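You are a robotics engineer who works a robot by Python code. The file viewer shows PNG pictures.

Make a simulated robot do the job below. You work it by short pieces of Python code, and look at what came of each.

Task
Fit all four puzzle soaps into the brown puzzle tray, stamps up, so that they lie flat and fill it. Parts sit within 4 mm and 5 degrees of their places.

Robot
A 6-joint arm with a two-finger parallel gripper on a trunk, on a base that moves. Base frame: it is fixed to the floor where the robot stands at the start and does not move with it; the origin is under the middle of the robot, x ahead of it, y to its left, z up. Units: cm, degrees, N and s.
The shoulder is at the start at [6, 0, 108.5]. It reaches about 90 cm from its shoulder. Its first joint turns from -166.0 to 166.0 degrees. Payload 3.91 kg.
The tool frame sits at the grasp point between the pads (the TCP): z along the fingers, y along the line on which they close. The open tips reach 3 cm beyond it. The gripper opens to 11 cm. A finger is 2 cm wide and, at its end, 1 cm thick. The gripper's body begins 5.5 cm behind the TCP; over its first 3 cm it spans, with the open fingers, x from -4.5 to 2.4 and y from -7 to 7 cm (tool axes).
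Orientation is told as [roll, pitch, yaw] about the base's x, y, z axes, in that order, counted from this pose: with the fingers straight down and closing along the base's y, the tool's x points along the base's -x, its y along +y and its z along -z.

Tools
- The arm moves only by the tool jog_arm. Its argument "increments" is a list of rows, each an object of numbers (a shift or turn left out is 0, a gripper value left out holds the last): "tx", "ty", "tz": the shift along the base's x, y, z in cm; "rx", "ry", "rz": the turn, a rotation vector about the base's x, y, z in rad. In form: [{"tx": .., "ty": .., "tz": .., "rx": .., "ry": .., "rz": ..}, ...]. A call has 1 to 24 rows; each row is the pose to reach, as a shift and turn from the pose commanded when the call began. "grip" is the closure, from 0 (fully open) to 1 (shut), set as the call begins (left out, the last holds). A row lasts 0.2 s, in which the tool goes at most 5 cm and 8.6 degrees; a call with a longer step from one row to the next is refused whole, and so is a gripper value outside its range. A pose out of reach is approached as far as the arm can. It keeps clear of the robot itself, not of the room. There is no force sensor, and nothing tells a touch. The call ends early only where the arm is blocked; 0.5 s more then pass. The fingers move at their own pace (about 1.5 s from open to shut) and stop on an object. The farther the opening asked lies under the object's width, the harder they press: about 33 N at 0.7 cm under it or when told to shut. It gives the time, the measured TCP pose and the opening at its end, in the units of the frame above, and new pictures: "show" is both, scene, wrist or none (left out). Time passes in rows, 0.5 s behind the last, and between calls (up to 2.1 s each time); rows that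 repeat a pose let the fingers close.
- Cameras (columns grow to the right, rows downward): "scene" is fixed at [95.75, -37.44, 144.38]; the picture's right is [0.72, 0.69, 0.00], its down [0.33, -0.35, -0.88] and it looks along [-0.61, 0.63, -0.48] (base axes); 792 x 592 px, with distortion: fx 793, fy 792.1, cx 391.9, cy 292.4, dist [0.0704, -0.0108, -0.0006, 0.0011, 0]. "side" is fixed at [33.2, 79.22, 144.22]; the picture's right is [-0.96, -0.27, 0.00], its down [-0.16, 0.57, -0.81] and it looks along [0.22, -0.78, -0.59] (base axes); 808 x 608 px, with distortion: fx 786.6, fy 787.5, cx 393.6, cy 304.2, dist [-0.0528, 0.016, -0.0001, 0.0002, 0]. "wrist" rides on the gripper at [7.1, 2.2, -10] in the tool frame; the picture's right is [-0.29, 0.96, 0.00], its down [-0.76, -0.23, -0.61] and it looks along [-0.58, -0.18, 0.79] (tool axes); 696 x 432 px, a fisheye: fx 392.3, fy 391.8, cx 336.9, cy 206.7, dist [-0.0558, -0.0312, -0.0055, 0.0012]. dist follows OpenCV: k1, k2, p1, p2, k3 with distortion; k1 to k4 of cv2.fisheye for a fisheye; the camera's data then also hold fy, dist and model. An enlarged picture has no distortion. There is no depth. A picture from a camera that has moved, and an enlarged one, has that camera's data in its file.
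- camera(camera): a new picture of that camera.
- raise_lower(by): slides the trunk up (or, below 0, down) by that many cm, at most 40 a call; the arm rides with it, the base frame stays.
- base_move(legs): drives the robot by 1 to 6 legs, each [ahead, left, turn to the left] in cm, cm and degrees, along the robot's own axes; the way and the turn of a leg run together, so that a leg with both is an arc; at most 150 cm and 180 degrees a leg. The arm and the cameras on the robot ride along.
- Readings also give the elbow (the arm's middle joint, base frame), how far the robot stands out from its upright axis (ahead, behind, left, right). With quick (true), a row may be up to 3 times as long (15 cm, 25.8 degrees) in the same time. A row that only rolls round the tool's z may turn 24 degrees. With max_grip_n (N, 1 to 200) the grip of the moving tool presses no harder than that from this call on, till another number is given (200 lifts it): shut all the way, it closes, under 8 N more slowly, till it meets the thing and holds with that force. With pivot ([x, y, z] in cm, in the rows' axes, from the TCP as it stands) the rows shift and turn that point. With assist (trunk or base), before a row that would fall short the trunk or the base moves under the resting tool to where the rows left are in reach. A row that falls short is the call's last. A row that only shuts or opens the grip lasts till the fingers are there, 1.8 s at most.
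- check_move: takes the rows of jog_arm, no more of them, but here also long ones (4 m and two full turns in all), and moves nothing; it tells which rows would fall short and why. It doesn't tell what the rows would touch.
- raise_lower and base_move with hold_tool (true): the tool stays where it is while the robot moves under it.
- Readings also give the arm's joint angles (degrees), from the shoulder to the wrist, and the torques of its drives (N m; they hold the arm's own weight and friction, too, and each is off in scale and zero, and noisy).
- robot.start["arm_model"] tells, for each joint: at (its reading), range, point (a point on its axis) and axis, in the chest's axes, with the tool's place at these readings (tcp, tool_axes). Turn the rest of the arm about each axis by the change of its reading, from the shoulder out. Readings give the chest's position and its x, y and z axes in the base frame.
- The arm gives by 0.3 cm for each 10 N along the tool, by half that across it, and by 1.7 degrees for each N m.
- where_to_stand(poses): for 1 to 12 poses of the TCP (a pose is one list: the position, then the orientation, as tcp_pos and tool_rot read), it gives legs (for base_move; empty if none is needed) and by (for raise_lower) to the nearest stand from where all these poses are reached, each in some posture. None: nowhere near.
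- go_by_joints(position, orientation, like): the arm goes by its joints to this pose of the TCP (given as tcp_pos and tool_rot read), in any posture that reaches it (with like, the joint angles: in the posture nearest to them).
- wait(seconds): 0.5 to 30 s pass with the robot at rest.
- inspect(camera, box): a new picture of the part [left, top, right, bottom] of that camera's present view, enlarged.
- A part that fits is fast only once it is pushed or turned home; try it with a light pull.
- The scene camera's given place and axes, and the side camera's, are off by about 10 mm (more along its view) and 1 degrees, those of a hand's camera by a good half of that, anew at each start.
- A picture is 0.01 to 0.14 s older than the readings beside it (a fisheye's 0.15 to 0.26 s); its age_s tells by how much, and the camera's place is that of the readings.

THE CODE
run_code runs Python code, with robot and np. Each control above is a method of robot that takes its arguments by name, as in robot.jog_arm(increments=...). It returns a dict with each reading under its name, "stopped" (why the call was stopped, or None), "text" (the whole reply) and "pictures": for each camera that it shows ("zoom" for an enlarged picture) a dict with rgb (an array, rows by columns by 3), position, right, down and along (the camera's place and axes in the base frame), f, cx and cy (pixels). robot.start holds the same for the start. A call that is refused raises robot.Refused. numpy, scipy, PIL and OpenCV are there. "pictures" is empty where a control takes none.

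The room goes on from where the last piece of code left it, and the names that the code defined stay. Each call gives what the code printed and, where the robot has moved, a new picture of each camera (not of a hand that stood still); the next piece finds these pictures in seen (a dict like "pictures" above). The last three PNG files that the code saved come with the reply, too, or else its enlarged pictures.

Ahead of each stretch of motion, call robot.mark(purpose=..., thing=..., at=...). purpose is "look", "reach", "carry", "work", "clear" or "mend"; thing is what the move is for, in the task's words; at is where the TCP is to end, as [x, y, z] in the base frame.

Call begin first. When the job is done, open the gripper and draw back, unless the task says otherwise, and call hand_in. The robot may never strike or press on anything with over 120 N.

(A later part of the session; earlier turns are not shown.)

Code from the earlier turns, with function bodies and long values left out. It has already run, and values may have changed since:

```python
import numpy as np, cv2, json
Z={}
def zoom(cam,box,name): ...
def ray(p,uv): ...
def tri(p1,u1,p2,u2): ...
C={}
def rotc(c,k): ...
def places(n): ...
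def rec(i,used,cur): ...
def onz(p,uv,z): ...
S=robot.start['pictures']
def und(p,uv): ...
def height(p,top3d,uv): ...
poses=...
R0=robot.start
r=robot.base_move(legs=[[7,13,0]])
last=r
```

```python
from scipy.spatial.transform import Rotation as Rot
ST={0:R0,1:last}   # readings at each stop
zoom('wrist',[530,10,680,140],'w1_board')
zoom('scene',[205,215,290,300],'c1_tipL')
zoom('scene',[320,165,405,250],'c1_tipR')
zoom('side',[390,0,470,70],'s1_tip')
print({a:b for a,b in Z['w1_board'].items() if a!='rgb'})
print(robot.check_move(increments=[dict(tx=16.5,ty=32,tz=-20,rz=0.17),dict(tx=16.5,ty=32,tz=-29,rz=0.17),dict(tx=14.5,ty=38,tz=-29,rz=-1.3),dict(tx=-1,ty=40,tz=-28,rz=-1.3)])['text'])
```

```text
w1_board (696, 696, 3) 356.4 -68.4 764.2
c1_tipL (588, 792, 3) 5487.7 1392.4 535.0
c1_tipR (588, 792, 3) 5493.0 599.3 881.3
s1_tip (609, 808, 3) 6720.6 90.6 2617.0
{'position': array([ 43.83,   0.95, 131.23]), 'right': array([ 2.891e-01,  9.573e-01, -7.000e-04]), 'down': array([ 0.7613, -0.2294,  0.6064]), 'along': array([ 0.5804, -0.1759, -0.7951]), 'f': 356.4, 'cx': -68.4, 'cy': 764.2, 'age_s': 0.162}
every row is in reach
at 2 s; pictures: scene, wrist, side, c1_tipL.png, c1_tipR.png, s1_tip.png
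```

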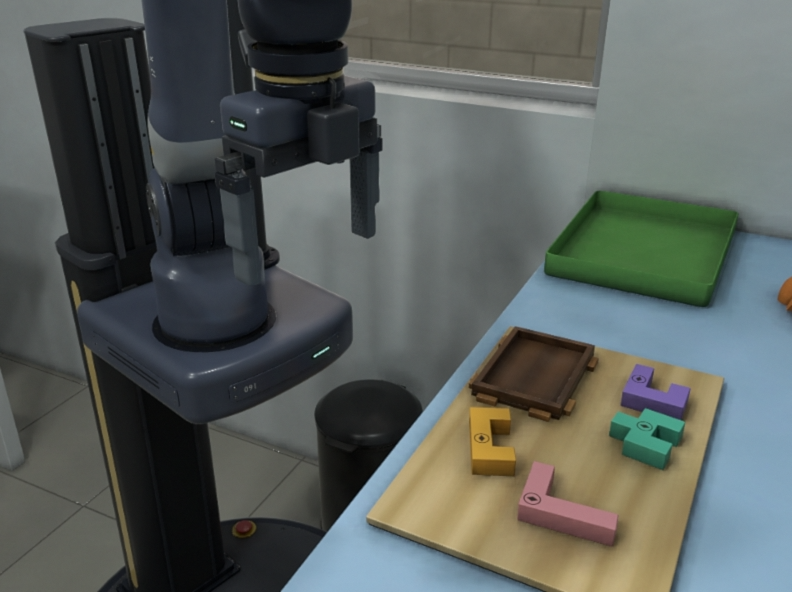

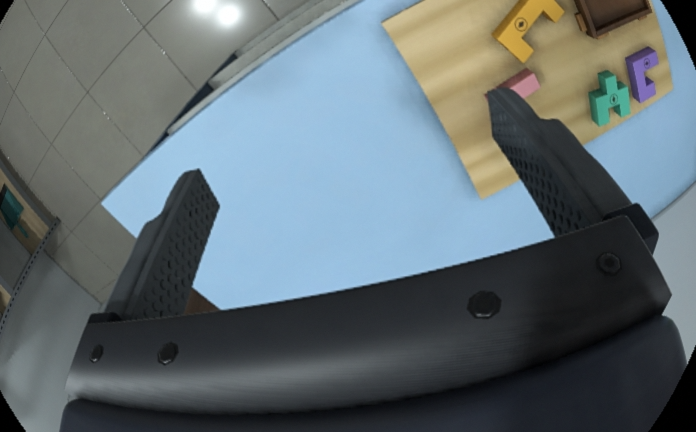

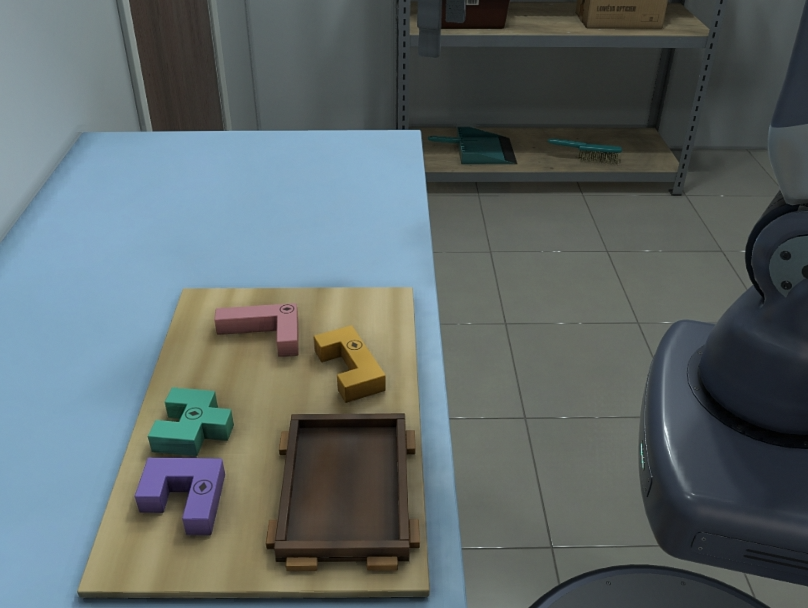

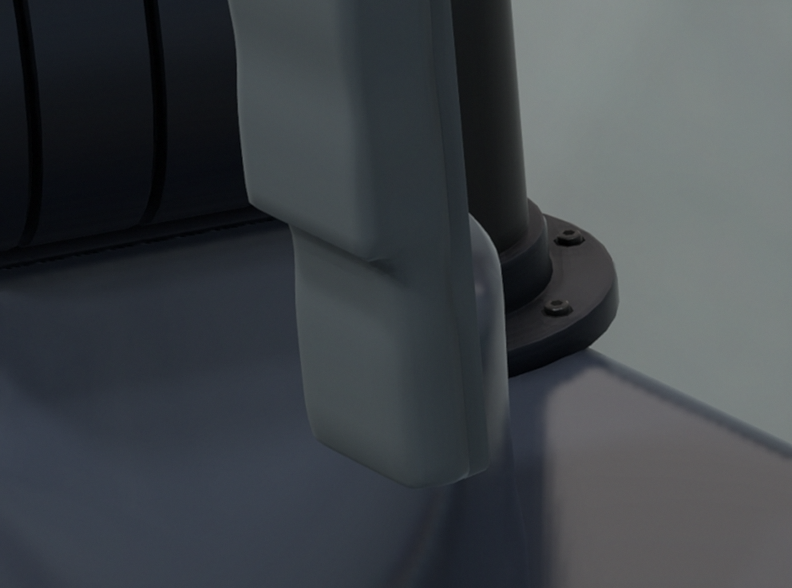

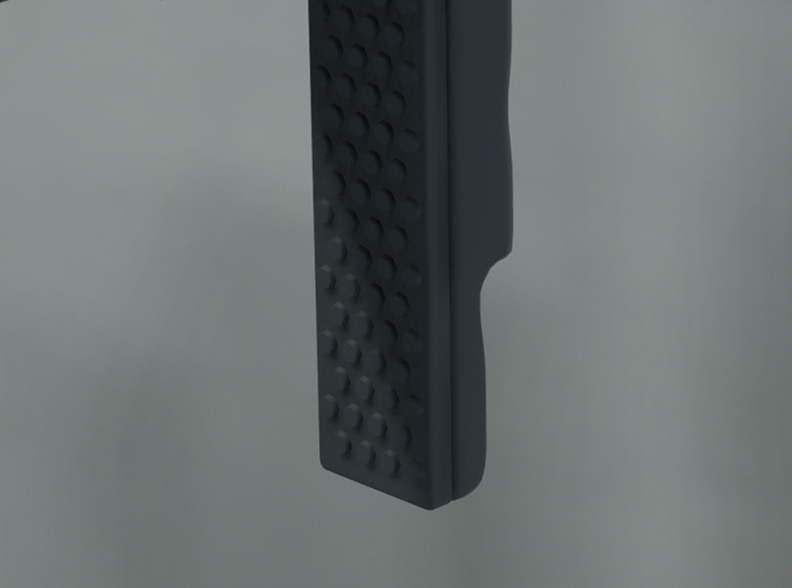

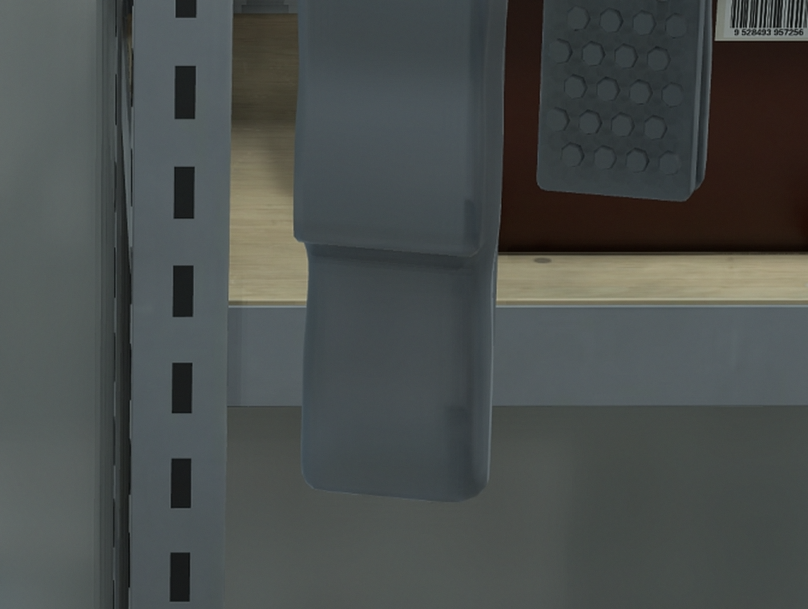

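```python
src=r'''
import numpy as np, cv2
from scipy.spatial.transform import Rotation as Rot
from scipy.optimize import least_squares
from scipy.ndimage import map_coordinates, gaussian_filter
from PIL import Image
D=np.pi/180
T0=np.diag([-1.,1.,-1.])
def Rz(a): c,s=np.cos(a*D),np.sin(a*D); return np.array([[c,-s,0],[s,c,0],[0,0,1.]])
def rv(v): return cv2.Rodrigues(np.asarray(v,float)*D)[0]
def toolR(rpy): return Rot.from_euler('xyz',rpy,degrees=True).as_matrix()@T0
def axes(p):
    M=np.c_[p['right'],p['down'],p['along']];u,s,vt=np.linalg.svd(M);return u@vt
POLY={'pink':[(0,0),(4,0),(4,1),(1,1),(1,3),(0,3)],
'yellow':[(0,0),(2,0),(2,1),(1,1),(1,3),(2,3),(2,4),(0,4)],
'teal':[(1,0),(3,0),(3,1),(2,1),(2,2),(3,2),(3,3),(1,3),(1,2),(0,2),(0,1),(1,1)],
'purple':[(0,0),(3,0),(3,2),(2,2),(2,1),(1,1),(1,3),(0,3)]}
CELLS={'pink':[(0,0),(1,0),(2,0),(3,0),(0,1),(0,2)],
'yellow':[(0,0),(1,0),(0,1),(0,2),(0,3),(1,3)],
'teal':[(1,0),(2,0),(0,1),(1,1),(1,2),(2,2)],
'purple':[(0,0),(1,0),(2,0),(0,1),(0,2),(2,1)]}
CEN={k:np.mean(v,0)+.5 for k,v in CELLS.items()}
P={};PRI={}
def addp(n,v,s,m=None):
    P[n]=np.atleast_1d(np.array(v,float)).copy();PRI[n]=(P[n].copy() if m is None else np.array(m,float),np.ones(len(P[n]))*s)
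CAM0={};TOOL0={};MOUNT={};WIDTH={};STATE={}
VIEWS={}
def toolpose(k):
    p,R=TOOL0[k];d=P['tool%s'%k];return p+d[:3],rv(d[3:])@R
def campose(v):
    if v['cam']=='wrist':
        p,R=toolpose(v['stop']);d=P['mount']
        return p+R@(MOUNT['p']+d[:3]),R@rv(d[3:])@MOUNT['R']
    p,R=CAM0[v['cam']];d=P[v['cam']];return p+d[:3],rv(d[3:])@R
def proj(v,X,cp=None):
    p,R=cp or campose(v);Y=(np.asarray(X)-p)@R
    return np.stack([v['f']*Y[...,0]/Y[...,2]+v['cx'],v['f']*Y[...,1]/Y[...,2]+v['cy']],-1)+P['pix'][0]
def objpose(key,stop=None):
    # piece frame: origin at centroid of the top face
    q=P[key]
    if key=='tray': return np.array([q[0],q[1],P['zb'][0]]),Rz(q[2])
    if len(q)==3:
        z=P['zb'][0]+P['pc'][2]+(P['tg'][4] if '_in' in key else 0)
        return np.array([q[0],q[1],z]),Rz(q[2])
    if '_free' in key: return q[:3],rv([q[3],q[4],0])@Rz(q[5])
    p,R=toolpose(stop);R=R@T0
    return p+R@q[:3],R@rv([q[3],q[4],0])@Rz(q[5])
def outline(n):
    p,g=P['pc'][:2];V=(np.array(POLY[n],float)-CEN[n])*p
    e=np.roll(V,-1,0)-V;e/=np.linalg.norm(e,axis=1)[:,None];N=np.c_[e[:,1],-e[:,0]]
    return V-(N+np.roll(N,1,0))*g/2,N
UP=np.array([0,0,1.])
def edges_local(key):
    # rows: A,B,n1,n2,kind,radius
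    E=[]
    if key=='tray':
        W,L,t,zr,zf=P['tg'];r=P['rad'][1]
        for s,w,l,kind in((1,W/2+t,L/2+t,'out'),(-1,W/2,L/2,'in')):
            V=np.array([(-w,-l),(w,-l),(w,l),(-w,l)]);N=np.array([(0,-1,0),(1,0,0),(0,1,0),(-1,0,0)],float)*s
            for i in range(4):
                E.append((np.r_[V[i],zr],np.r_[V[(i+1)%4],zr],UP,N[i],'top',r))
                if s<0: E.append((np.r_[V[i],zf],np.r_[V[(i+1)%4],zf],UP,N[i],'floor',0))
        return E
    n=key.split('_')[0];V,N=outline(n);h=P['pc'][2];r=P['rad'][0];m=len(V)
    for i in range(m):
        a,b=V[i],V[(i+1)%m];nn=np.r_[N[i],0];n0=np.r_[N[i-1],0]
        E.append((np.r_[a,0],np.r_[b,0],UP,nn,'top',r))
        E.append((np.r_[a,-h],np.r_[b,-h],-UP,nn,'bot',r))
        if n0[0]*nn[1]-n0[1]*nn[0]>0: E.append((np.r_[a,0],np.r_[a,-h],n0,nn,'vert',r))
    return E
def boxes_local(key):
    if key=='tray':
        W,L,t,zr,zf=P['tg'];w,l=W/2,L/2
        B=[((-w-t,-l-t,0),(w+t,-l,zr)),((-w-t,l,0),(w+t,l+t,zr)),((-w-t,-l,0),(-w,l,zr)),((w,-l,0),(w+t,l,zr))]
        return [(np.array(a),np.array(b)) for a,b in B]
    n=key.split('_')[0];p,g,h=P['pc'];B=[];cs=CELLS[n]
    for c in cs:
        for d in((1,0),(0,1)):
            if (c[0]+d[0],c[1]+d[1]) in cs:
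                a=(np.array(c)-CEN[n])*p+g/2;b=(np.array(c)+d+1-CEN[n])*p-g/2
                B.append((np.r_[a,-h],np.r_[b,0]))
    return B
def gripboxes(k):
    w=WIDTH[k]/2
    B=[((-1.1,w-.08,-5.5),(1.1,w+1.15,3.08)),((-1.1,-w-1.15,-5.5),(1.1,-w+.08,3.08)),((-1.1,w,-5.5),(1.1,w+1.5,.6)),((-1.1,-w-1.5,-5.5),(1.1,-w,.6)),
       ((-1.4,w-.2,-6),(1.4,w+1.9,-4.6)),((-1.4,-w-1.9,-6),(1.4,-w+.2,-4.6)),((-2.7,-7.2,-13),(2.7,7.2,-5.3)),((-6.5,-2.5,-11),(-2,2.5,-5.3)),((-5,-5,-45),(5,5,-13))]
    return [(np.array(a),np.array(b)) for a,b in B]
def occluded(c,X,pose,B,shrink):
    p,R=pose;o=(c-p)@R;d=(X-p)@R-o;occ=np.zeros(len(X),bool)
    d=np.where(abs(d)<1e-9,1e-9,d)
    for a,b in B:
        t1=(a+shrink-o)/d;t2=(b-shrink-o)/d
        tn=np.minimum(t1,t2).max(1);tf=np.maximum(t1,t2).min(1)
        occ|=(tn<tf)&(tn<1)&(tf>0)
    return occ
def edge_world(e,pose,c):
    A,B,n1,n2,kind,r=e;p,R=pose;cl=(c-p)@R
    v=cl-A;v1,v2=v@n1,v@n2
    if kind=='floor': return (p+R@A,p+R@B,'floor' if v2>0 else None)
    if v1<=0 and v2<=0: return (p+R@A,p+R@B,None)
    if v1>0 and v2>0: off=(n1+n2)*r*(.7071-1);ty='crease'
    else:
        m=abs(v2)*n1+abs(v1)*n2;m/=np.hypot(v1,v2);off=r*(m-n1-n2);ty='sil'
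    if kind=='bot': ty='bot'
    return p+R@(A+off),p+R@(B+off),ty
SIG={'sil':.008,'crease':.02,'bot':.03,'floor':.05}
def visible(v,key,X,cp,others=True):
    c=cp[0];k=v['stop'];occ=np.zeros(len(X),bool)
    Xs=X+(c-X)/np.linalg.norm(c-X,axis=1)[:,None]*.12
    for o in STATE[k]:
        occ|=occluded(c,Xs,objpose(o,k),boxes_local(o),.03 if o==key else -.02)
    occ|=occluded(c,Xs,toolpose(k),gripboxes(k),0)
    return ~occ
def detect(name,win=.12,keys=None,minpx=2.5):
    v=VIEWS[name];cp=campose(v);k=v['stop'];obs=[]
    if 'sm' not in v: v['sm']=gaussian_filter(v['rgb'].astype(np.float32),(.8,.8,0))
    H,W=v['rgb'].shape[:2]
    for key in STATE[k]:
        if keys and key not in keys: continue
        pose=objpose(key,k)
        for ei,e in enumerate(edges_local(key)):
            A,B,ty=edge_world(e,pose,cp[0])
            if ty is None: continue
            if min((A-cp[0])@cp[1][:,2],(B-cp[0])@cp[1][:,2])<2: continue
            L=np.linalg.norm(B-A);n=max(8,int(L*8));t=np.linspace(.22/L,1-.22/L,n);X=A+t[:,None]*(B-A)
            U=proj(v,X,cp);d=U[-1]-U[0]
            if np.linalg.norm(d)<8: continue
            d/=np.linalg.norm(d);nn=np.array([-d[1],d[0]])
            sc=v['f']/(((A+B)/2-cp[0])@cp[1][:,2]);w=max(minpx,win*sc)
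            ok=visible(v,key,X,cp)&(U[:,0]>w+2)&(U[:,0]<W-w-3)&(U[:,1]>w+2)&(U[:,1]<H-w-3)
            if ok.sum()<6: continue
            U=U[ok];s=np.arange(-w-.5,w+.51,.25)
            pr=0
            for o in(-1.5,0,1.5):
                Q=U[:,None]+s[None,:,None]*nn+o*d
                pr=pr+np.stack([map_coordinates(v['sm'][...,c],[Q[...,1],Q[...,0]],order=1,mode='nearest') for c in range(3)],-1)/3
            G=np.linalg.norm(pr[:,4:]-pr[:,:-4],axis=2);ss=s[2:-2]
            j=G.argmax(1);good=(j>0)&(j<len(ss)-1)&(G.max(1)>2.0)
            if good.sum()<6: continue
            off=[]
            for i in np.where(good)[0]:
                g=np.clip(G[i]-.6*G[i,j[i]],0,None);g[abs(ss-ss[j[i]])>2.5]=0;off.append((g*ss).sum()/g.sum())
            off=np.array(off);Ug=U[good];x=(Ug-Ug[0])@d
            best=None
            for a in range(0,len(x),max(1,len(x)//8)):
                for b in range(a+2,len(x),max(1,len(x)//8)):
                    m=(off[b]-off[a])/(x[b]-x[a]);inl=abs(off-off[a]-m*(x-x[a]))<.6
                    if best is None or inl.sum()>best.sum(): best=inl
            if best.sum()<6 or best.sum()<.55*ok.sum(): continue
            m,c0=np.polyfit(x[best],off[best],1);xs=np.percentile(x[best],[10,90])
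            pts=Ug[0]+xs[:,None]*d+(m*xs+c0)[:,None]*nn
            sig=np.hypot(SIG[ty]*(1.5 if key=='tray' else 1)*sc,.25)*(1.4 if best.sum()<12 else 1)
            obs.append((key,ei,pts,sig,ty,sc))
    v['obs']=obs;return len(obs)
def ptworld(kind,arg,stop):
    if kind=='tip':
        sx,sy=arg;hw,dy,tz=P['fing'];p,R=toolpose(stop)
        return p+R@np.array([sx*hw,sy*(WIDTH[stop]/2+dy),tz])
    key,i=arg;p,R=objpose(key,stop)
    if key=='tray':
        W,L,t,zr,zf=P['tg'];t=t if i<4 else 0;s=[(-1,-1),(1,-1),(1,1),(-1,1)][i%4]
        return p+R@np.array([s[0]*(W/2+t),s[1]*(L/2+t),zr])
    return p+R@np.r_[outline(key.split('_')[0])[0][i],0]
def resview(v):
    cp=campose(v);out=[];cache={}
    for key,ei,pts,sig,ty,sc in v.get('obs',[]):
        if key not in cache: cache[key]=(objpose(key,v['stop']),edges_local(key))
        A,B,_=edge_world(cache[key][1][ei],cache[key][0],cp[0]);a,b=proj(v,np.array([A,B]),cp)
        d=b-a;d/=np.hypot(*d);out+=list(((pts[:,0]-a[0])*-d[1]+(pts[:,1]-a[1])*d[0])/sig)
    for kind,arg,uv,sig in v.get('pts',[]):
        out+=list((proj(v,ptworld(kind,arg,v['stop']),cp)-uv)/sig)
    return np.array(out)
def deps(v):
    s={'pix','pc','zb','tg','rad'}|{o[0] for o in v.get('obs',[])}|{a[0] for k,a,_,_ in v.get('pts',[]) if k!='tip'}
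    tip=any(k=='tip' for k,*_ in v.get('pts',[]))
    if tip: s.add('fing')
    s|={'mount'} if v['cam']=='wrist' else {v['cam']}
    if v['cam']=='wrist' or tip or any('_held' in k for k in s): s.add('tool%s'%v['stop'])
    return s
COV={}
def solve(free=None,views=None,it=4,verbose=True):
    free=list(free or P);vs=[VIEWS[n] for n in (views or VIEWS)];vs=[v for v in vs if (v.get('obs') or v.get('pts')) and deps(v)&set(free)]
    idx={};n=0
    for k in free: idx[k]=n;n+=len(P[k])
    JJ=None
    for t in range(it):
        Hs=np.zeros((n,n));g=np.zeros(n);allr=[]
        if JJ is None or t==2:
            JJ=[]
            for v in vs:
                r0=resview(v);J=np.zeros((len(r0),n))
                for k in deps(v)&set(free):
                    for i in range(len(P[k])):
                        P[k][i]+=1e-4;J[:,idx[k]+i]=(resview(v)-r0)/1e-4;P[k][i]-=1e-4
                JJ.append(J)
        for v,J in zip(vs,JJ):
            r0=resview(v);w=1/(1+(r0/2.)**2) if (t>0 or not v.get('rough')) else np.ones(len(r0))
            if v.get('rough'): w=np.ones(len(r0))
            Hs+=J.T@(J*w[:,None]);g+=J.T@(r0*w);allr.append(r0)
        for k in free:
            m,s=PRI[k];i=np.arange(len(m))+idx[k];Hs[i,i]+=1/s**2;g[i]+=(P[k]-m)/s**2
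        dx=-np.linalg.solve(Hs,g)
        for k in free: P[k]+=dx[idx[k]:idx[k]+len(P[k])]
    Cv=np.linalg.inv(Hs)
    for k in free: COV[k]=np.sqrt(np.diag(Cv)[idx[k]:idx[k]+len(P[k])])
    r=np.concatenate([resview(v) for v in vs])
    if verbose: print('n',len(r),'median |r|',np.median(abs(r)).round(2),'>3:',(abs(r)>3).mean().round(3))
def show(keys=None):
    for k in keys or P: print(k,P[k].round(3),'+-',COV.get(k,np.zeros(1)).round(3))
def overlay(name,fn=None,up=1):
    v=VIEWS[name];im=cv2.resize(v['rgb'],None,fx=up,fy=up,interpolation=cv2.INTER_CUBIC).copy();cp=campose(v);k=v['stop']
    for key in STATE[k]:
        pose=objpose(key,k)
        for e in edges_local(key):
            A,B,ty=edge_world(e,pose,cp[0])
            if ty is None: continue
            X=A+np.linspace(0,1,int(np.linalg.norm(B-A)*8)+2)[:,None]*(B-A)
            X=X[visible(v,key,X,cp)&((X-cp[0])@cp[1][:,2]>1)]
            for u in (proj(v,X,cp)+.5)*up-.5:
                if abs(u).max()<5000: cv2.circle(im,(int(round(u[0])),int(round(u[1]))),1 if up>1 else 0,(255,255,255),-1)
    for o in v.get('obs',[]):
        for u in (o[2]+.5)*up-.5: cv2.circle(im,(int(round(u[0])),int(round(u[1]))),2,(255,0,0),1)
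    for sx in(1,-1):
        for sy in(1,-1):
            u=(proj(v,ptworld('tip',(sx,sy),k),cp)+.5)*up-.5
            if abs(u).max()<5000: cv2.circle(im,(int(round(u[0])),int(round(u[1]))),3,(0,255,0),1)
    Image.fromarray(im).save(fn or 'ov_'+name+'.png')
'''
open('fit.py','w').write(src); exec(src)
CAM0['scene']=(S['scene']['position'],axes(S['scene']));CAM0['side']=(S['side']['position'],axes(S['side']))
MOUNT['p']=np.array([7.1,2.2,-10.]);
Ra=toolR(ST[0]['tool_rot']).T@axes(Z['w0_board']);Rb=toolR(ST[1]['tool_rot']).T@axes(Z['w1_board'])
print(Ra.T.round(4),Rb.T.round(4))
a=-np.array([7.1,2.2,-10.+0.3]);print(a/np.linalg.norm(a))
MOUNT['R']=Rot.from_matrix([Ra,Rb]).mean().as_matrix()
def addstop(k,r,wp,state):
    p1=np.array(r['tcp_pos']);R1=toolR(r['tool_rot'])
    R2=axes(wp)@MOUNT['R'].T;R=Rot.from_matrix([R1,R2]).mean().as_matrix();p2=wp['position']-R@MOUNT['p']
    TOOL0[k]=((p1+p2)/2,R);WIDTH[k]=r['gripper_width'];STATE[k]=list(state);ST[k]=r
    addp('tool%s'%k,np.zeros(6),np.array([.07,.07,.07,.1,.1,.1]))
def addview(name,cam,stop,pts=None):
    VIEWS[name]=dict(Z[name],cam=cam,stop=stop,pts=pts or [])
addp('scene',np.zeros(6),np.array([1.2,1.2,1.2,1,1,1]));addp('side',np.zeros(6),np.array([1.2,1.2,1.2,1,1,1]));addp('mount',np.zeros(6),.6)
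addp('pix',[0],.3);addp('pc',[2.3,.15,2.1],.2);addp('zb',[88.1],3);addp('tg',[9.5,14.05,.75,1.7,.6],.3);addp('rad',[.07,.06],.04);addp('fing',[1,.04,3],np.array([.04,.04,.03]))
addp('pink_0',[66.8,14.6,21.3],30);addp('yellow_0',[55.7,18.1,39.3],30);addp('teal_0',[67.8,30.8,9.6],30);addp('purple_0',[64.8,38.4,15.2],30);addp('tray',[51.15,33.7,15.2],30)
st=['pink_0','yellow_0','teal_0','purple_0','tray']
addstop(0,ST[0],Z['w0_board'],st);addstop(1,ST[1],Z['w1_board'],st)
for n in Z:
    cam={'s':'side','c':'scene','w':'wrist'}[n[0]] if not n.startswith('scene') else 'scene'
    addview(n,cam,1 if n[1]=='1' else 0)
IDX={'pink':[0,1,2,3,4,5],'yellow':[0,1,2,3,4,5,6,7],'teal':[1,0,11,10,9,8,7,6,5,4,3,2],'purple':[1,0,7,6,5,4,3,2],'tray_out':[1,0,3,2],'tray_in':[5,4,7,6]}
for k,(a,b,L) in C.items():
    key='tray' if k.startswith('tray') else k+'_0'
    for i,(u,v) in zip(IDX[k],L):
        VIEWS[a]['pts'].append(('c',(key,i),np.array(u,float),2.));VIEWS[b]['pts'].append(('c',(key,i),np.array(v,float),2.))
def tip(n,sx,sy,uv,s=3.): VIEWS[n]['pts'].append(('tip',(sx,sy),np.array(uv,float),s))
tip('w0_tipL',1,-1,(352,162));tip('w0_tipL',-1,-1,(519,430));tip('w0_tipR',1,1,(138,204));tip('w0_tipR',-1,1,(156,557),5)
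tip('c0_tipR',1,1,(357,498));tip('c0_tipR',-1,1,(423,530));tip('c1_tipR',1,1,(321,467));tip('c1_tipR',-1,1,(430,511))
tip('s1_tip',-1,-1,(536,190));tip('s1_tip',1,-1,(689,202))
for n,L in {'w0_fr':[('yellow_0',1,(305,292)),('yellow_0',7,(408,139)),('yellow_0',6,(439,182)),('pink_0',4,(325,326)),('teal_0',6,(533,337)),('teal_0',1,(433,372))],'w0_board':[('tray',2,(612,456)),('tray',3,(671,300)),('purple_0',7,(557,536))]}.items():
    for key,i,uv in L: VIEWS[n]['pts'].append(('c',(key,i),np.array(uv,float),3.))
for v in VIEWS.values(): v['rough']=True
solve(it=5);show()
for n,v in VIEWS.items():
    if v['pts']: print(n,resview(v).round(1))
overlay('w1_board');overlay('w0_fr');overlay('s_tray')
```

```text
[[-2.908e-01  9.568e-01  7.000e-04]
 [-7.599e-01 -2.305e-01 -6.078e-01]
 [-5.814e-01 -1.773e-01  7.941e-01]] [[-2.908e-01  9.568e-01 -3.000e-04]
 [-7.588e-01 -2.308e-01 -6.091e-01]
 [-5.828e-01 -1.769e-01  7.931e-01]]
[-0.58099216 -0.18002574  0.79374986]
n 206 median |r| 0.31 >3: 0.0
scene [-0.399 -0.542  0.69   0.648  0.646  0.113] +- [0.355 0.271 0.21  0.103 0.121 0.244]
side [ 0.29  -0.244 -0.653  0.089  0.324  0.544] +- [0.401 0.562 0.233 0.14  0.154 0.244]
mount [-0.434 -0.442  0.629 -0.046  0.076 -0.028] +- [0.069 0.055 0.091 0.159 0.246 0.124]
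pix [-0.002] +- [0.298]
pc [2.289 0.16  2.099] +- [0.014 0.014 0.166]
zb [89.101] +- [0.249]
tg [ 9.336 13.882  0.737  1.711  0.6  ] +- [0.063 0.093 0.022 0.167 0.3  ]
rad [0.07 0.06] +- [0.04 0.04]
fing [0.979 0.055 2.999] +- [0.011 0.036 0.03 ]
pink_0 [65.871 15.979 22.407] +- [0.146 0.19  0.325]
yellow_0 [54.739 19.373 40.701] +- [0.127 0.192 0.312]
teal_0 [66.701 32.163  9.86 ] +- [0.187 0.278 0.302]
purple_0 [63.411 39.82  15.797] +- [0.205 0.318 0.314]
tray [50.209 34.949 16.751] +- [0.175 0.277 0.251]
tool0 [-0.007 -0.017 -0.008  0.002  0.003 -0.001] +- [0.065 0.065 0.059 0.097 0.098 0.097]
tool1 [ 0.007  0.019  0.007  0.009 -0.001  0.001] +- [0.065 0.064 0.059 0.099 0.1   0.099]
s_tray [ 0.3  0.4 -0.3  0.3  0.7 -0.1 -0.2 -0.3 -0.2  0.2 -0.   0.3  0.2 -0.3
 -0.  -0.3]
s_py [-0.2 -0.6  0.5 -0.6 -0.2  0.4 -0.1  0.4  0.4  0.2 -0.5  0.1  0.6 -0.3
 -0.2  0.1 -0.7  0.2  0.1  0.3  0.2  0.3 -0.  -0.8 -1.1  0.3  0.9  0.1]
s_tp [-0.  -0.4  0.6  0.3 -1.   0.1  0.  -0.  -2.3 -0.8 -0.3  0.2 -0.1 -0.1
  0.6 -0.2  0.4 -0.9 -0.   0.6  1.1  0.4  0.1  0.1  0.5 -0.4  0.2 -0.6
  0.   0.  -0.2 -0.2  0.   0.5 -0.3  0.7  0.4  0.5  0.   0.3]
c_tray [-0.9  0.  -0.  -0.   0.1 -0.   0.6  0.1  0.4  0.5  0.3  0.6  0.3 -0.6
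  0.  -0.6]
c_py [-0.1  0.2  0.   0.9  0.6 -0.6 -0.4 -0.2  0.2  0.  -0.6 -0.6 -0.2 -0.2
  0.6  0.6 -0.5 -0.5  0.1  0.6 -0.3 -0.3  0.3 -0.  -0.4  0.5 -0.2  0.2]
c_tp [ 0.5 -0.3  0.1 -0.6  1.3 -0.2 -0.  -0.1 -0.  -0.4 -1.4  0.9 -0.4  0.1
 -0.3  0.5 -0.8 -0.8  0.2 -0.9 -0.3  0.2  0.6  0.1  0.8 -0.1  0.6 -0.6
  0.   0.   0.4  0.4 -0.9  0.4 -0.5  0.7 -0.5 -0.3  0.4  0.5]
w0_board [ 0.  -0.3 -0.  -0.4 -0.3 -0.3]
w0_fr [ 0.8  0.5  0.1 -0.1  0.3 -0.5  0.2  0.3 -0.6  0.8 -0.4  0.4]
w0_tipL [ 0.4  0.  -0.2  0.1]
w0_tipR [ 0.  -0.2 -0.3  0.2]
c0_tipR [ 0.2 -0.6 -0.   0.4]
c1_tipR [-0.6 -0.1  0.5  0.3]
s1_tip [ 0.4 -0.2 -0.4  0.1]
at 2 s; pictures: ov_w1_board.png, ov_w0_fr.png, ov_s_tray.png
```

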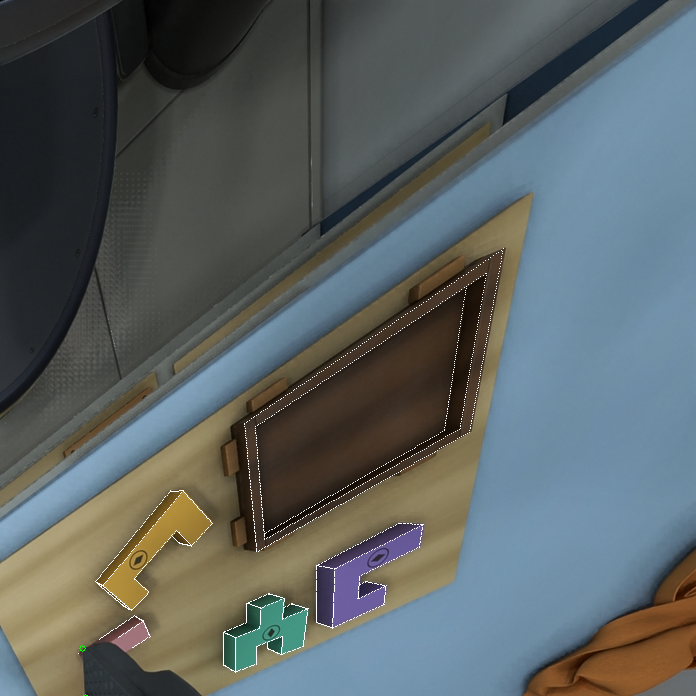

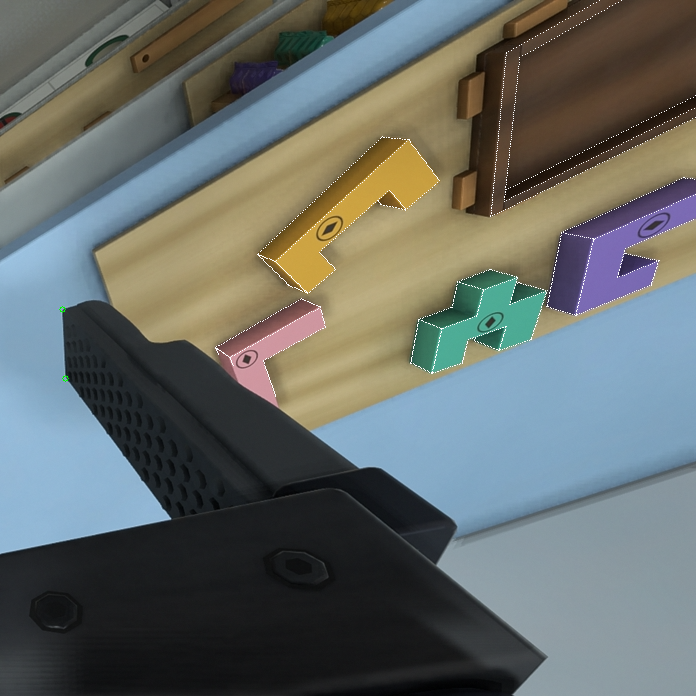

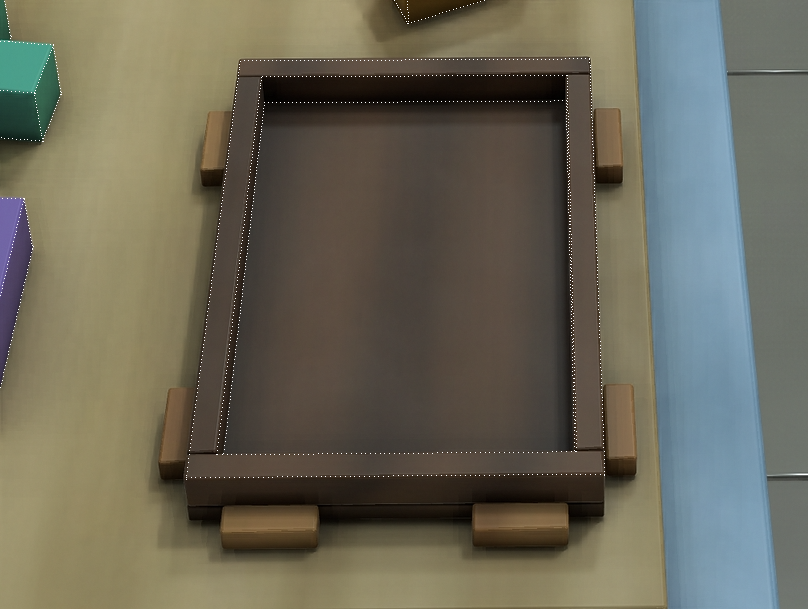

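```python
import time
for v in VIEWS.values():
    v['rough']=False; v['pts']=[p for p in v['pts'] if p[0]=='tip']
t=time.time()
for n in VIEWS: print(n,detect(n,.1),end='; ')
solve(it=4);show();print(time.time()-t)
overlay('c_tray');overlay('s_tp');overlay('c_tp')
```

```text
side_all 81; scene_all 72; s_tray 24; s_py 36; s_tp 43; c_tray 18; c_py 44; c_tp 37; w0_board 69; w0_fr 64; c0_grip 0; w0_tipL 0; w0_tipR 0; c0_tipR 0; w1_board 65; c1_tipL 0; c1_tipR 0; s1_tip 0; n 1126 median |r| 0.54 >3: 0.037
scene [-0.389 -0.469  0.764  0.538  0.669  0.097] +- [0.232 0.172 0.137 0.023 0.025 0.115]
side [ 0.39  -0.553 -0.7    0.132  0.279  0.509] +- [0.195 0.394 0.131 0.029 0.029 0.115]
mount [-0.357 -0.365  0.572  0.178 -0.075  0.065] +- [0.036 0.03  0.065 0.076 0.076 0.097]
pix [-0.354] +- [0.049]
pc [2.288 0.144 2.12 ] +- [0.01  0.005 0.012]
zb [89.15] +- [0.147]
tg [ 9.274 13.828  0.784  1.747  0.614] +- [0.044 0.064 0.012 0.013 0.024]
rad [0.012 0.056] +- [0.01  0.023]
fing [0.986 0.093 2.999] +- [0.01  0.026 0.03 ]
pink_0 [65.905 15.858 22.137] +- [0.107 0.123 0.122]
yellow_0 [54.807 19.26  40.569] +- [0.081 0.132 0.119]
teal_0 [66.771 31.984  9.508] +- [0.126 0.19  0.118]
purple_0 [63.474 39.623 15.554] +- [0.127 0.222 0.12 ]
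tray [50.288 34.762 16.702] +- [0.1   0.197 0.117]
tool0 [-0.018  0.03  -0.004  0.032 -0.017  0.005] +- [0.055 0.058 0.052 0.07  0.072 0.07 ]
tool1 [ 0.018 -0.026  0.003  0.013  0.011  0.011] +- [0.054 0.058 0.052 0.067 0.073 0.07 ]
16.758674144744873
at 2 s; pictures: ov_c_tray.png, ov_s_tp.png, ov_c_tp.png
```

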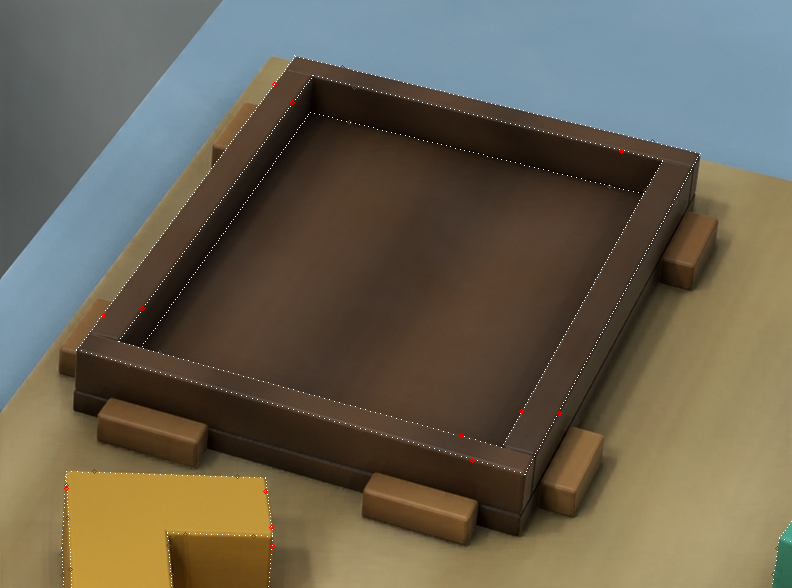

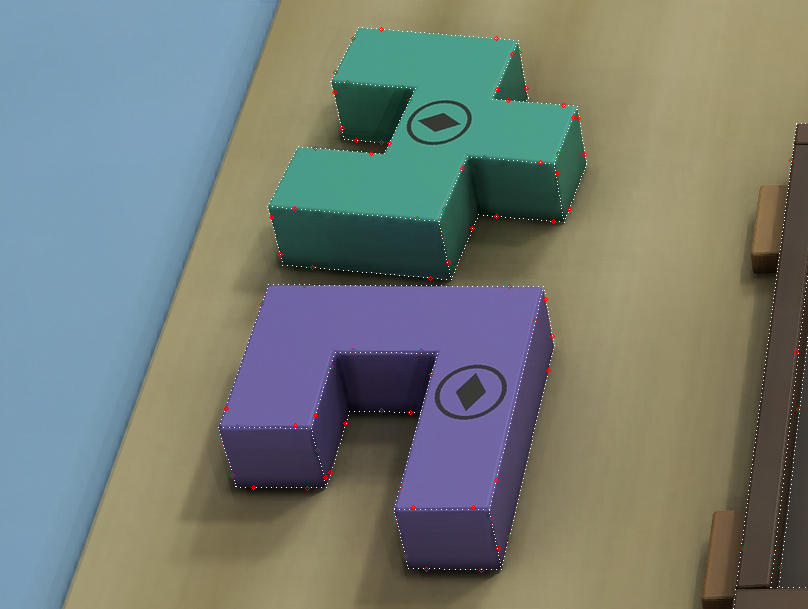

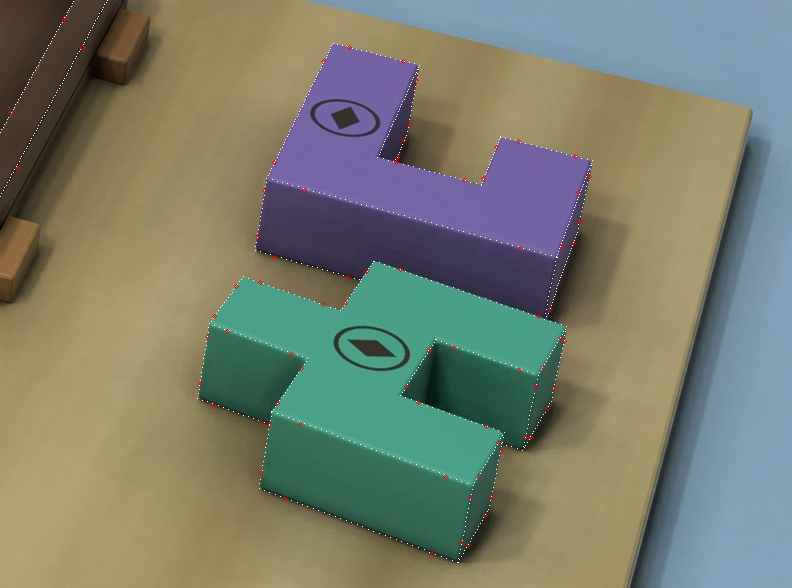

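```python
def bez(ctrl,t):
    c=[np.array(x,float) for x in ctrl]
    while len(c)>1: c=[a*(1-t)+b*t for a,b in zip(c[:-1],c[1:])]
    return c[0]
def plan(ctrl,dyaw=0,vmax=4.2,wmax=7.5,nmin=3,tilt=(0,0),yspan=(0,1)):
    # ctrl: Bezier points as shifts from the commanded pose; eased in and out
    tt=np.linspace(0,1,400);X=np.array([bez([np.zeros(3)]+list(ctrl),t) for t in tt])
    s=np.r_[0,np.cumsum(np.linalg.norm(np.diff(X,axis=0),axis=1))];s/=max(s[-1],1e-9)
    def ease(u,a=.3):
        u=np.clip(u,0,1);v=1/(1-a)
        return np.where(u<a,v*u*u/(2*a),np.where(u>1-a,1-v*(1-u)**2/(2*a),v*(u-a/2)))
    for n in range(nmin,25):
        u=np.arange(1,n+1)/n;e=ease(u);Q=np.c_[[np.interp(e,s,X[:,i]) for i in range(3)]].T
        ey=ease((u-yspan[0])/(yspan[1]-yspan[0]),.2);Y=ey*dyaw
        if np.linalg.norm(np.diff(np.r_[[np.zeros(3)],Q],axis=0),axis=1).max()<=vmax and abs(np.diff(np.r_[0,Y])).max()<=wmax: break
    rows=[]
    for q,y,f in zip(Q,Y,ey):
        w=Rot.from_matrix(rv([tilt[0]*f,tilt[1]*f,0])@Rz(y)).as_rotvec()
        rows.append(dict(tx=float(q[0]),ty=float(q[1]),tz=float(q[2]),rx=float(w[0]),ry=float(w[1]),rz=float(w[2])))
    return rows
def yawof(R): R=R@T0; return np.degrees(np.arctan2(R[1,0],R[0,0]))
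def tiltof(R): z=-R[:,2]; return np.degrees([-z[1],z[0]])   # rotation about base x,y from upright
p1,R1=toolpose(1)
CMD={'p':p1.copy(),'yaw':yawof(R1)};LOG=[]
def jog(rows,**kw):
    global last
    r=robot.jog_arm(increments=rows,**kw);e=rows[-1]
    CMD['p']=CMD['p']+[e.get('tx',0),e.get('ty',0),e.get('tz',0)];CMD['yaw']+=np.degrees(e.get('rz',0))
    last=r;LOG.append((CMD['p'].copy(),CMD['yaw'],r))
    print('rows',len(rows),'cmd',CMD['p'].round(2),round(CMD['yaw'],2),'| read',r['tcp_pos'],r['tool_rot'],'w',r['gripper_width'],'stopped',r['stopped'],'tq',r['joint torques'],'trunk',r['trunk travel left (down, up)'])
    return r
print(p1,yawof(R1),tiltof(R1))
tg=np.r_[P['teal_0'][:2],98.3];d=tg-CMD['p']
robot.mark(purpose='reach',thing='teal puzzle soap',at=[float(tg[0]),float(tg[1]),93.0])
r=jog(plan([d*[.75,.75,.35],d+[0,0,5],d],P['teal_0'][2]-CMD['yaw']),grip=1-8.0/11,max_grip_n=20)
```

```text
[ 50.95990509  -1.29468417 121.17221388] 0.11213636756255398 [0.01944827 0.18504601]
rows 16 cmd [66.77 31.98 98.3 ] 9.51 | read [66.74, 32.1, 98.56] [-0.1, 0.1, 9.3] w 8.0 stopped None tq [0.71, -21.37, 0.53, -6.36, -0.04, 0.02, -0.15] trunk [-52.5, 6.5]
at 6 s; pictures: scene, wrist, side
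```

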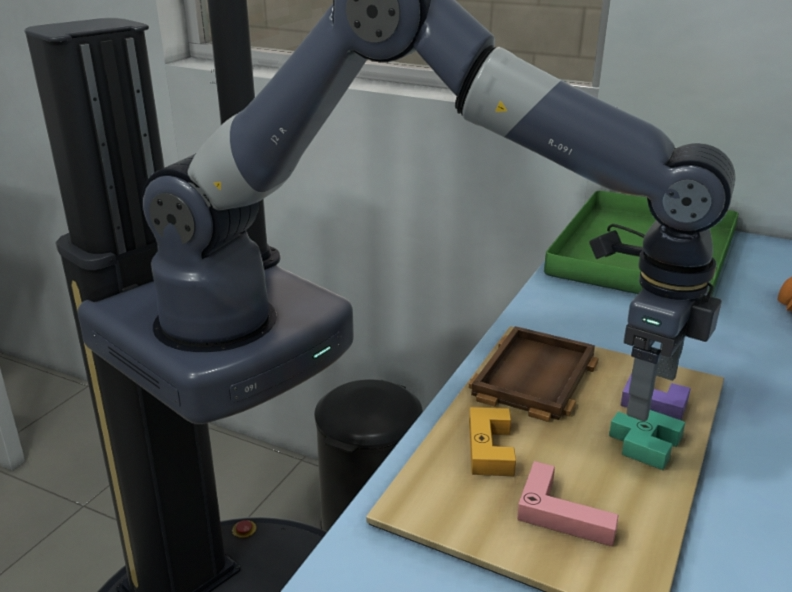

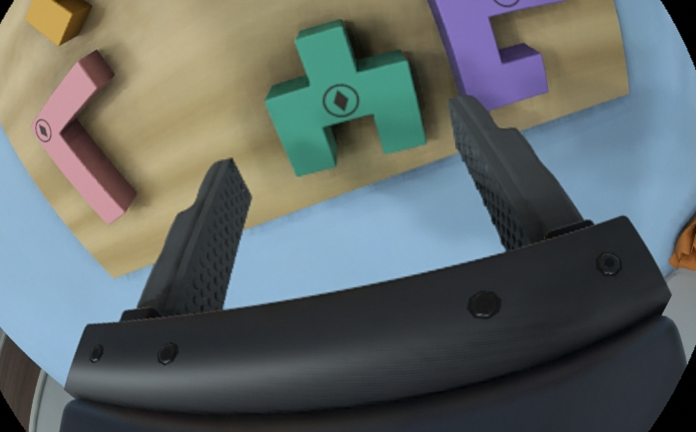

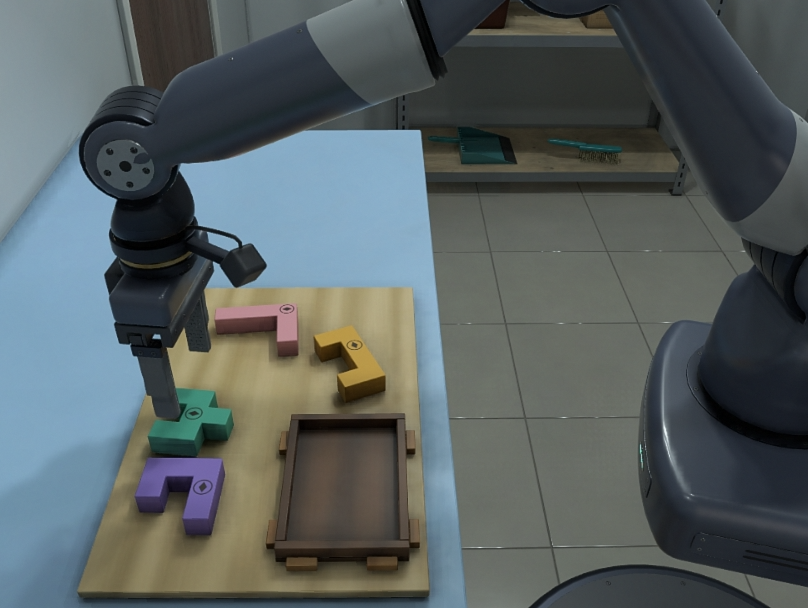

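```python
def zq(cam,box,name):
    r=robot.inspect(camera=cam,box=[int(b) for b in box]); Z[name]=r['pictures']['zoom']; return Z[name]
zq('wrist',[240,0,450,200],'w2_teal');zq('wrist',[400,0,580,150],'w2_purple');zq('wrist',[20,30,190,230],'w2_pink')
zq('side',[120,300,270,450],'s2_tip')
addstop(2,last,Z['w2_teal'],st)
for n in ['w2_teal','w2_purple','w2_pink']: addview(n,'wrist',2)
addview('s2_tip','side',2)
overlay('w2_teal');overlay('w2_pink');overlay('s2_tip')
```

```text
at 6 s; pictures: ov_w2_teal.png, ov_w2_pink.png, ov_s2_tip.png
```

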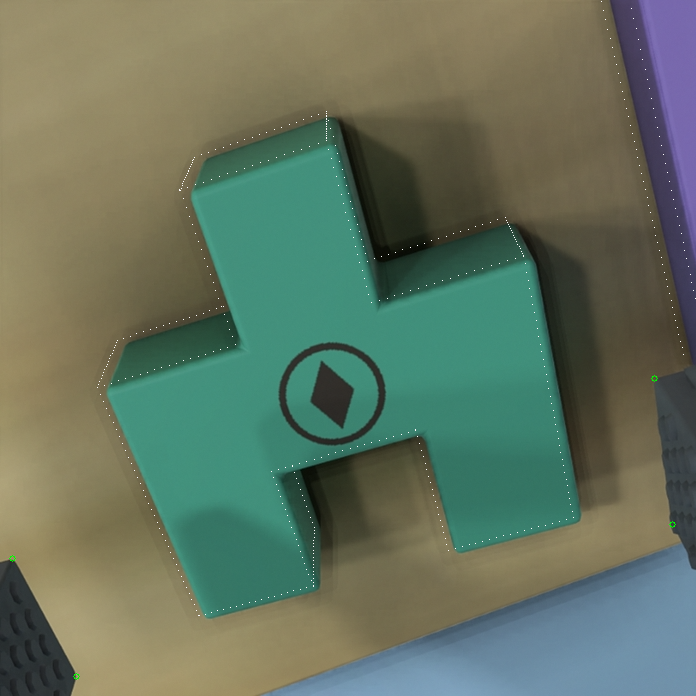

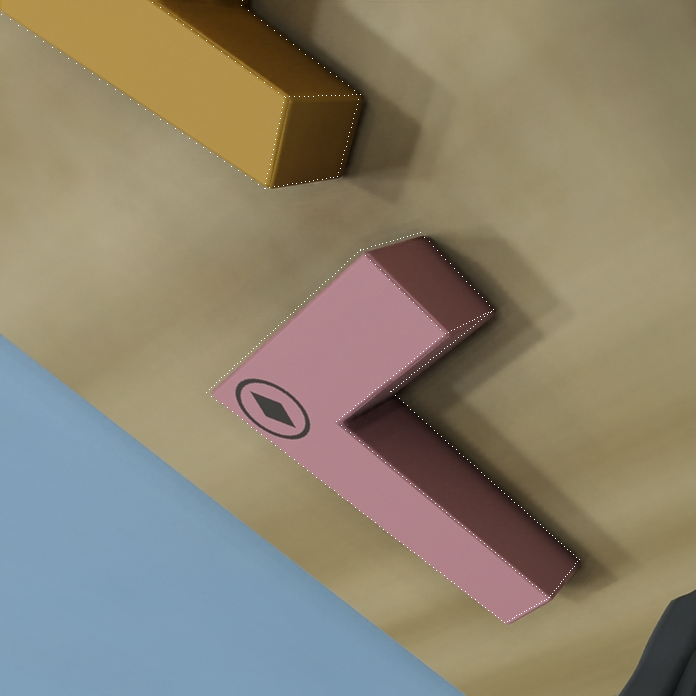

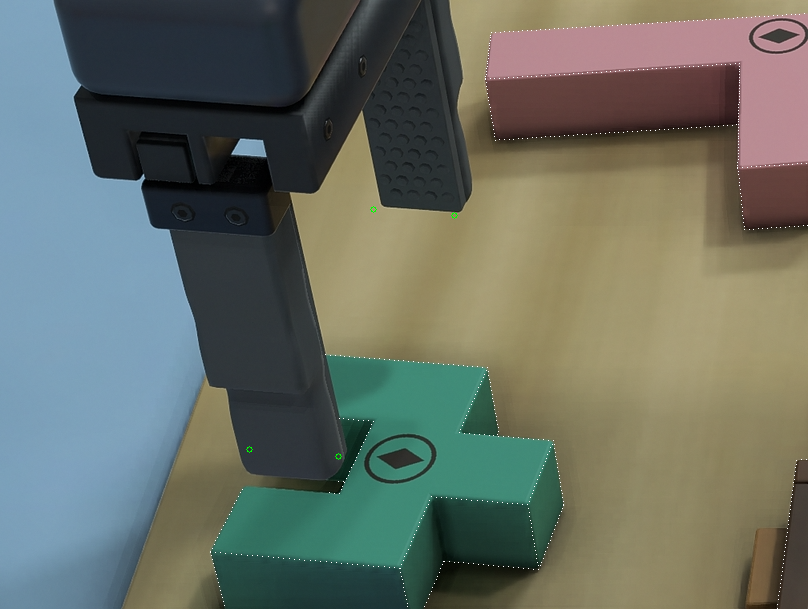

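```python
tip('s2_tip',-1,-1,(381,207),1.5);tip('s2_tip',1,-1,(460,212),1.5)
tip('w2_teal',1,-1,(12,558),1.5);tip('w2_teal',-1,-1,(77,678),1.5);tip('w2_teal',1,1,(654,378),1.5)
def track(names,free,wins=(.3,.15,.08)):
    for w in wins:
        c=[detect(n,w) for n in names]
        solve(free,names,it=4,verbose=(w==wins[-1]))
    print(c)
PRI['tool2'][1][:3]=.3
track(['w2_teal','w2_purple','w2_pink'],['tool2'])
PRI['tool2'][1][:3]=.07
detect('s2_tip',.08)
solve(it=4);show()
def tp(k): p,R=toolpose(k);print('tool',k,p.round(3),'yaw',round(yawof(R),2),'tilt',tiltof(R).round(2),'| cmd',CMD['p'].round(3),round(CMD['yaw'],2));return p,R
tp(2)
overlay('w2_teal',up=2);overlay('w2_purple');overlay('s2_tip')
```

```text
n 116 median |r| 0.78 >3: 0.026
[24, 15, 16]
n 1302 median |r| 0.54 >3: 0.04
scene [-0.271 -0.514  0.845  0.534  0.663  0.111] +- [0.105 0.101 0.082 0.02  0.023 0.076]
side [ 0.348 -0.366 -0.63   0.131  0.275  0.526] +- [0.115 0.131 0.081 0.024 0.026 0.077]
mount [-0.371 -0.378  0.569  0.143 -0.007  0.04 ] +- [0.023 0.021 0.043 0.058 0.063 0.07 ]
pix [-0.373] +- [0.048]
pc [2.293 0.136 2.138] +- [0.004 0.004 0.008]
zb [89.097] +- [0.066]
tg [ 9.29  13.849  0.788  1.76   0.627] +- [0.021 0.027 0.011 0.01  0.023]
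rad [0.031 0.057] +- [0.008 0.023]
fing [0.989 0.091 2.999] +- [0.008 0.014 0.03 ]
pink_0 [65.954 15.92  22.148] +- [0.05  0.047 0.083]
yellow_0 [54.831 19.324 40.58 ] +- [0.046 0.047 0.082]
teal_0 [66.818 32.079  9.526] +- [0.059 0.061 0.079]
purple_0 [63.512 39.73  15.558] +- [0.064 0.07  0.082]
tray [50.301 34.855 16.711] +- [0.057 0.064 0.08 ]
tool0 [-0.025  0.035  0.024  0.007 -0.086 -0.01 ] +- [0.052 0.054 0.046 0.058 0.063 0.054]
tool1 [ 0.029  0.001  0.025 -0.004 -0.052  0.   ] +- [0.044 0.044 0.045 0.058 0.063 0.055]
tool2 [-0.004 -0.033 -0.05  -0.005  0.138  0.043] +- [0.057 0.062 0.049 0.061 0.07  0.055]
tool 2 [66.744 32.053 98.432] yaw 9.34 tilt [-0.14  0.28] | cmd [66.771 31.984 98.3  ] 9.51
at 6 s; pictures: ov_w2_teal.png, ov_w2_purple.png, ov_s2_tip.png
```

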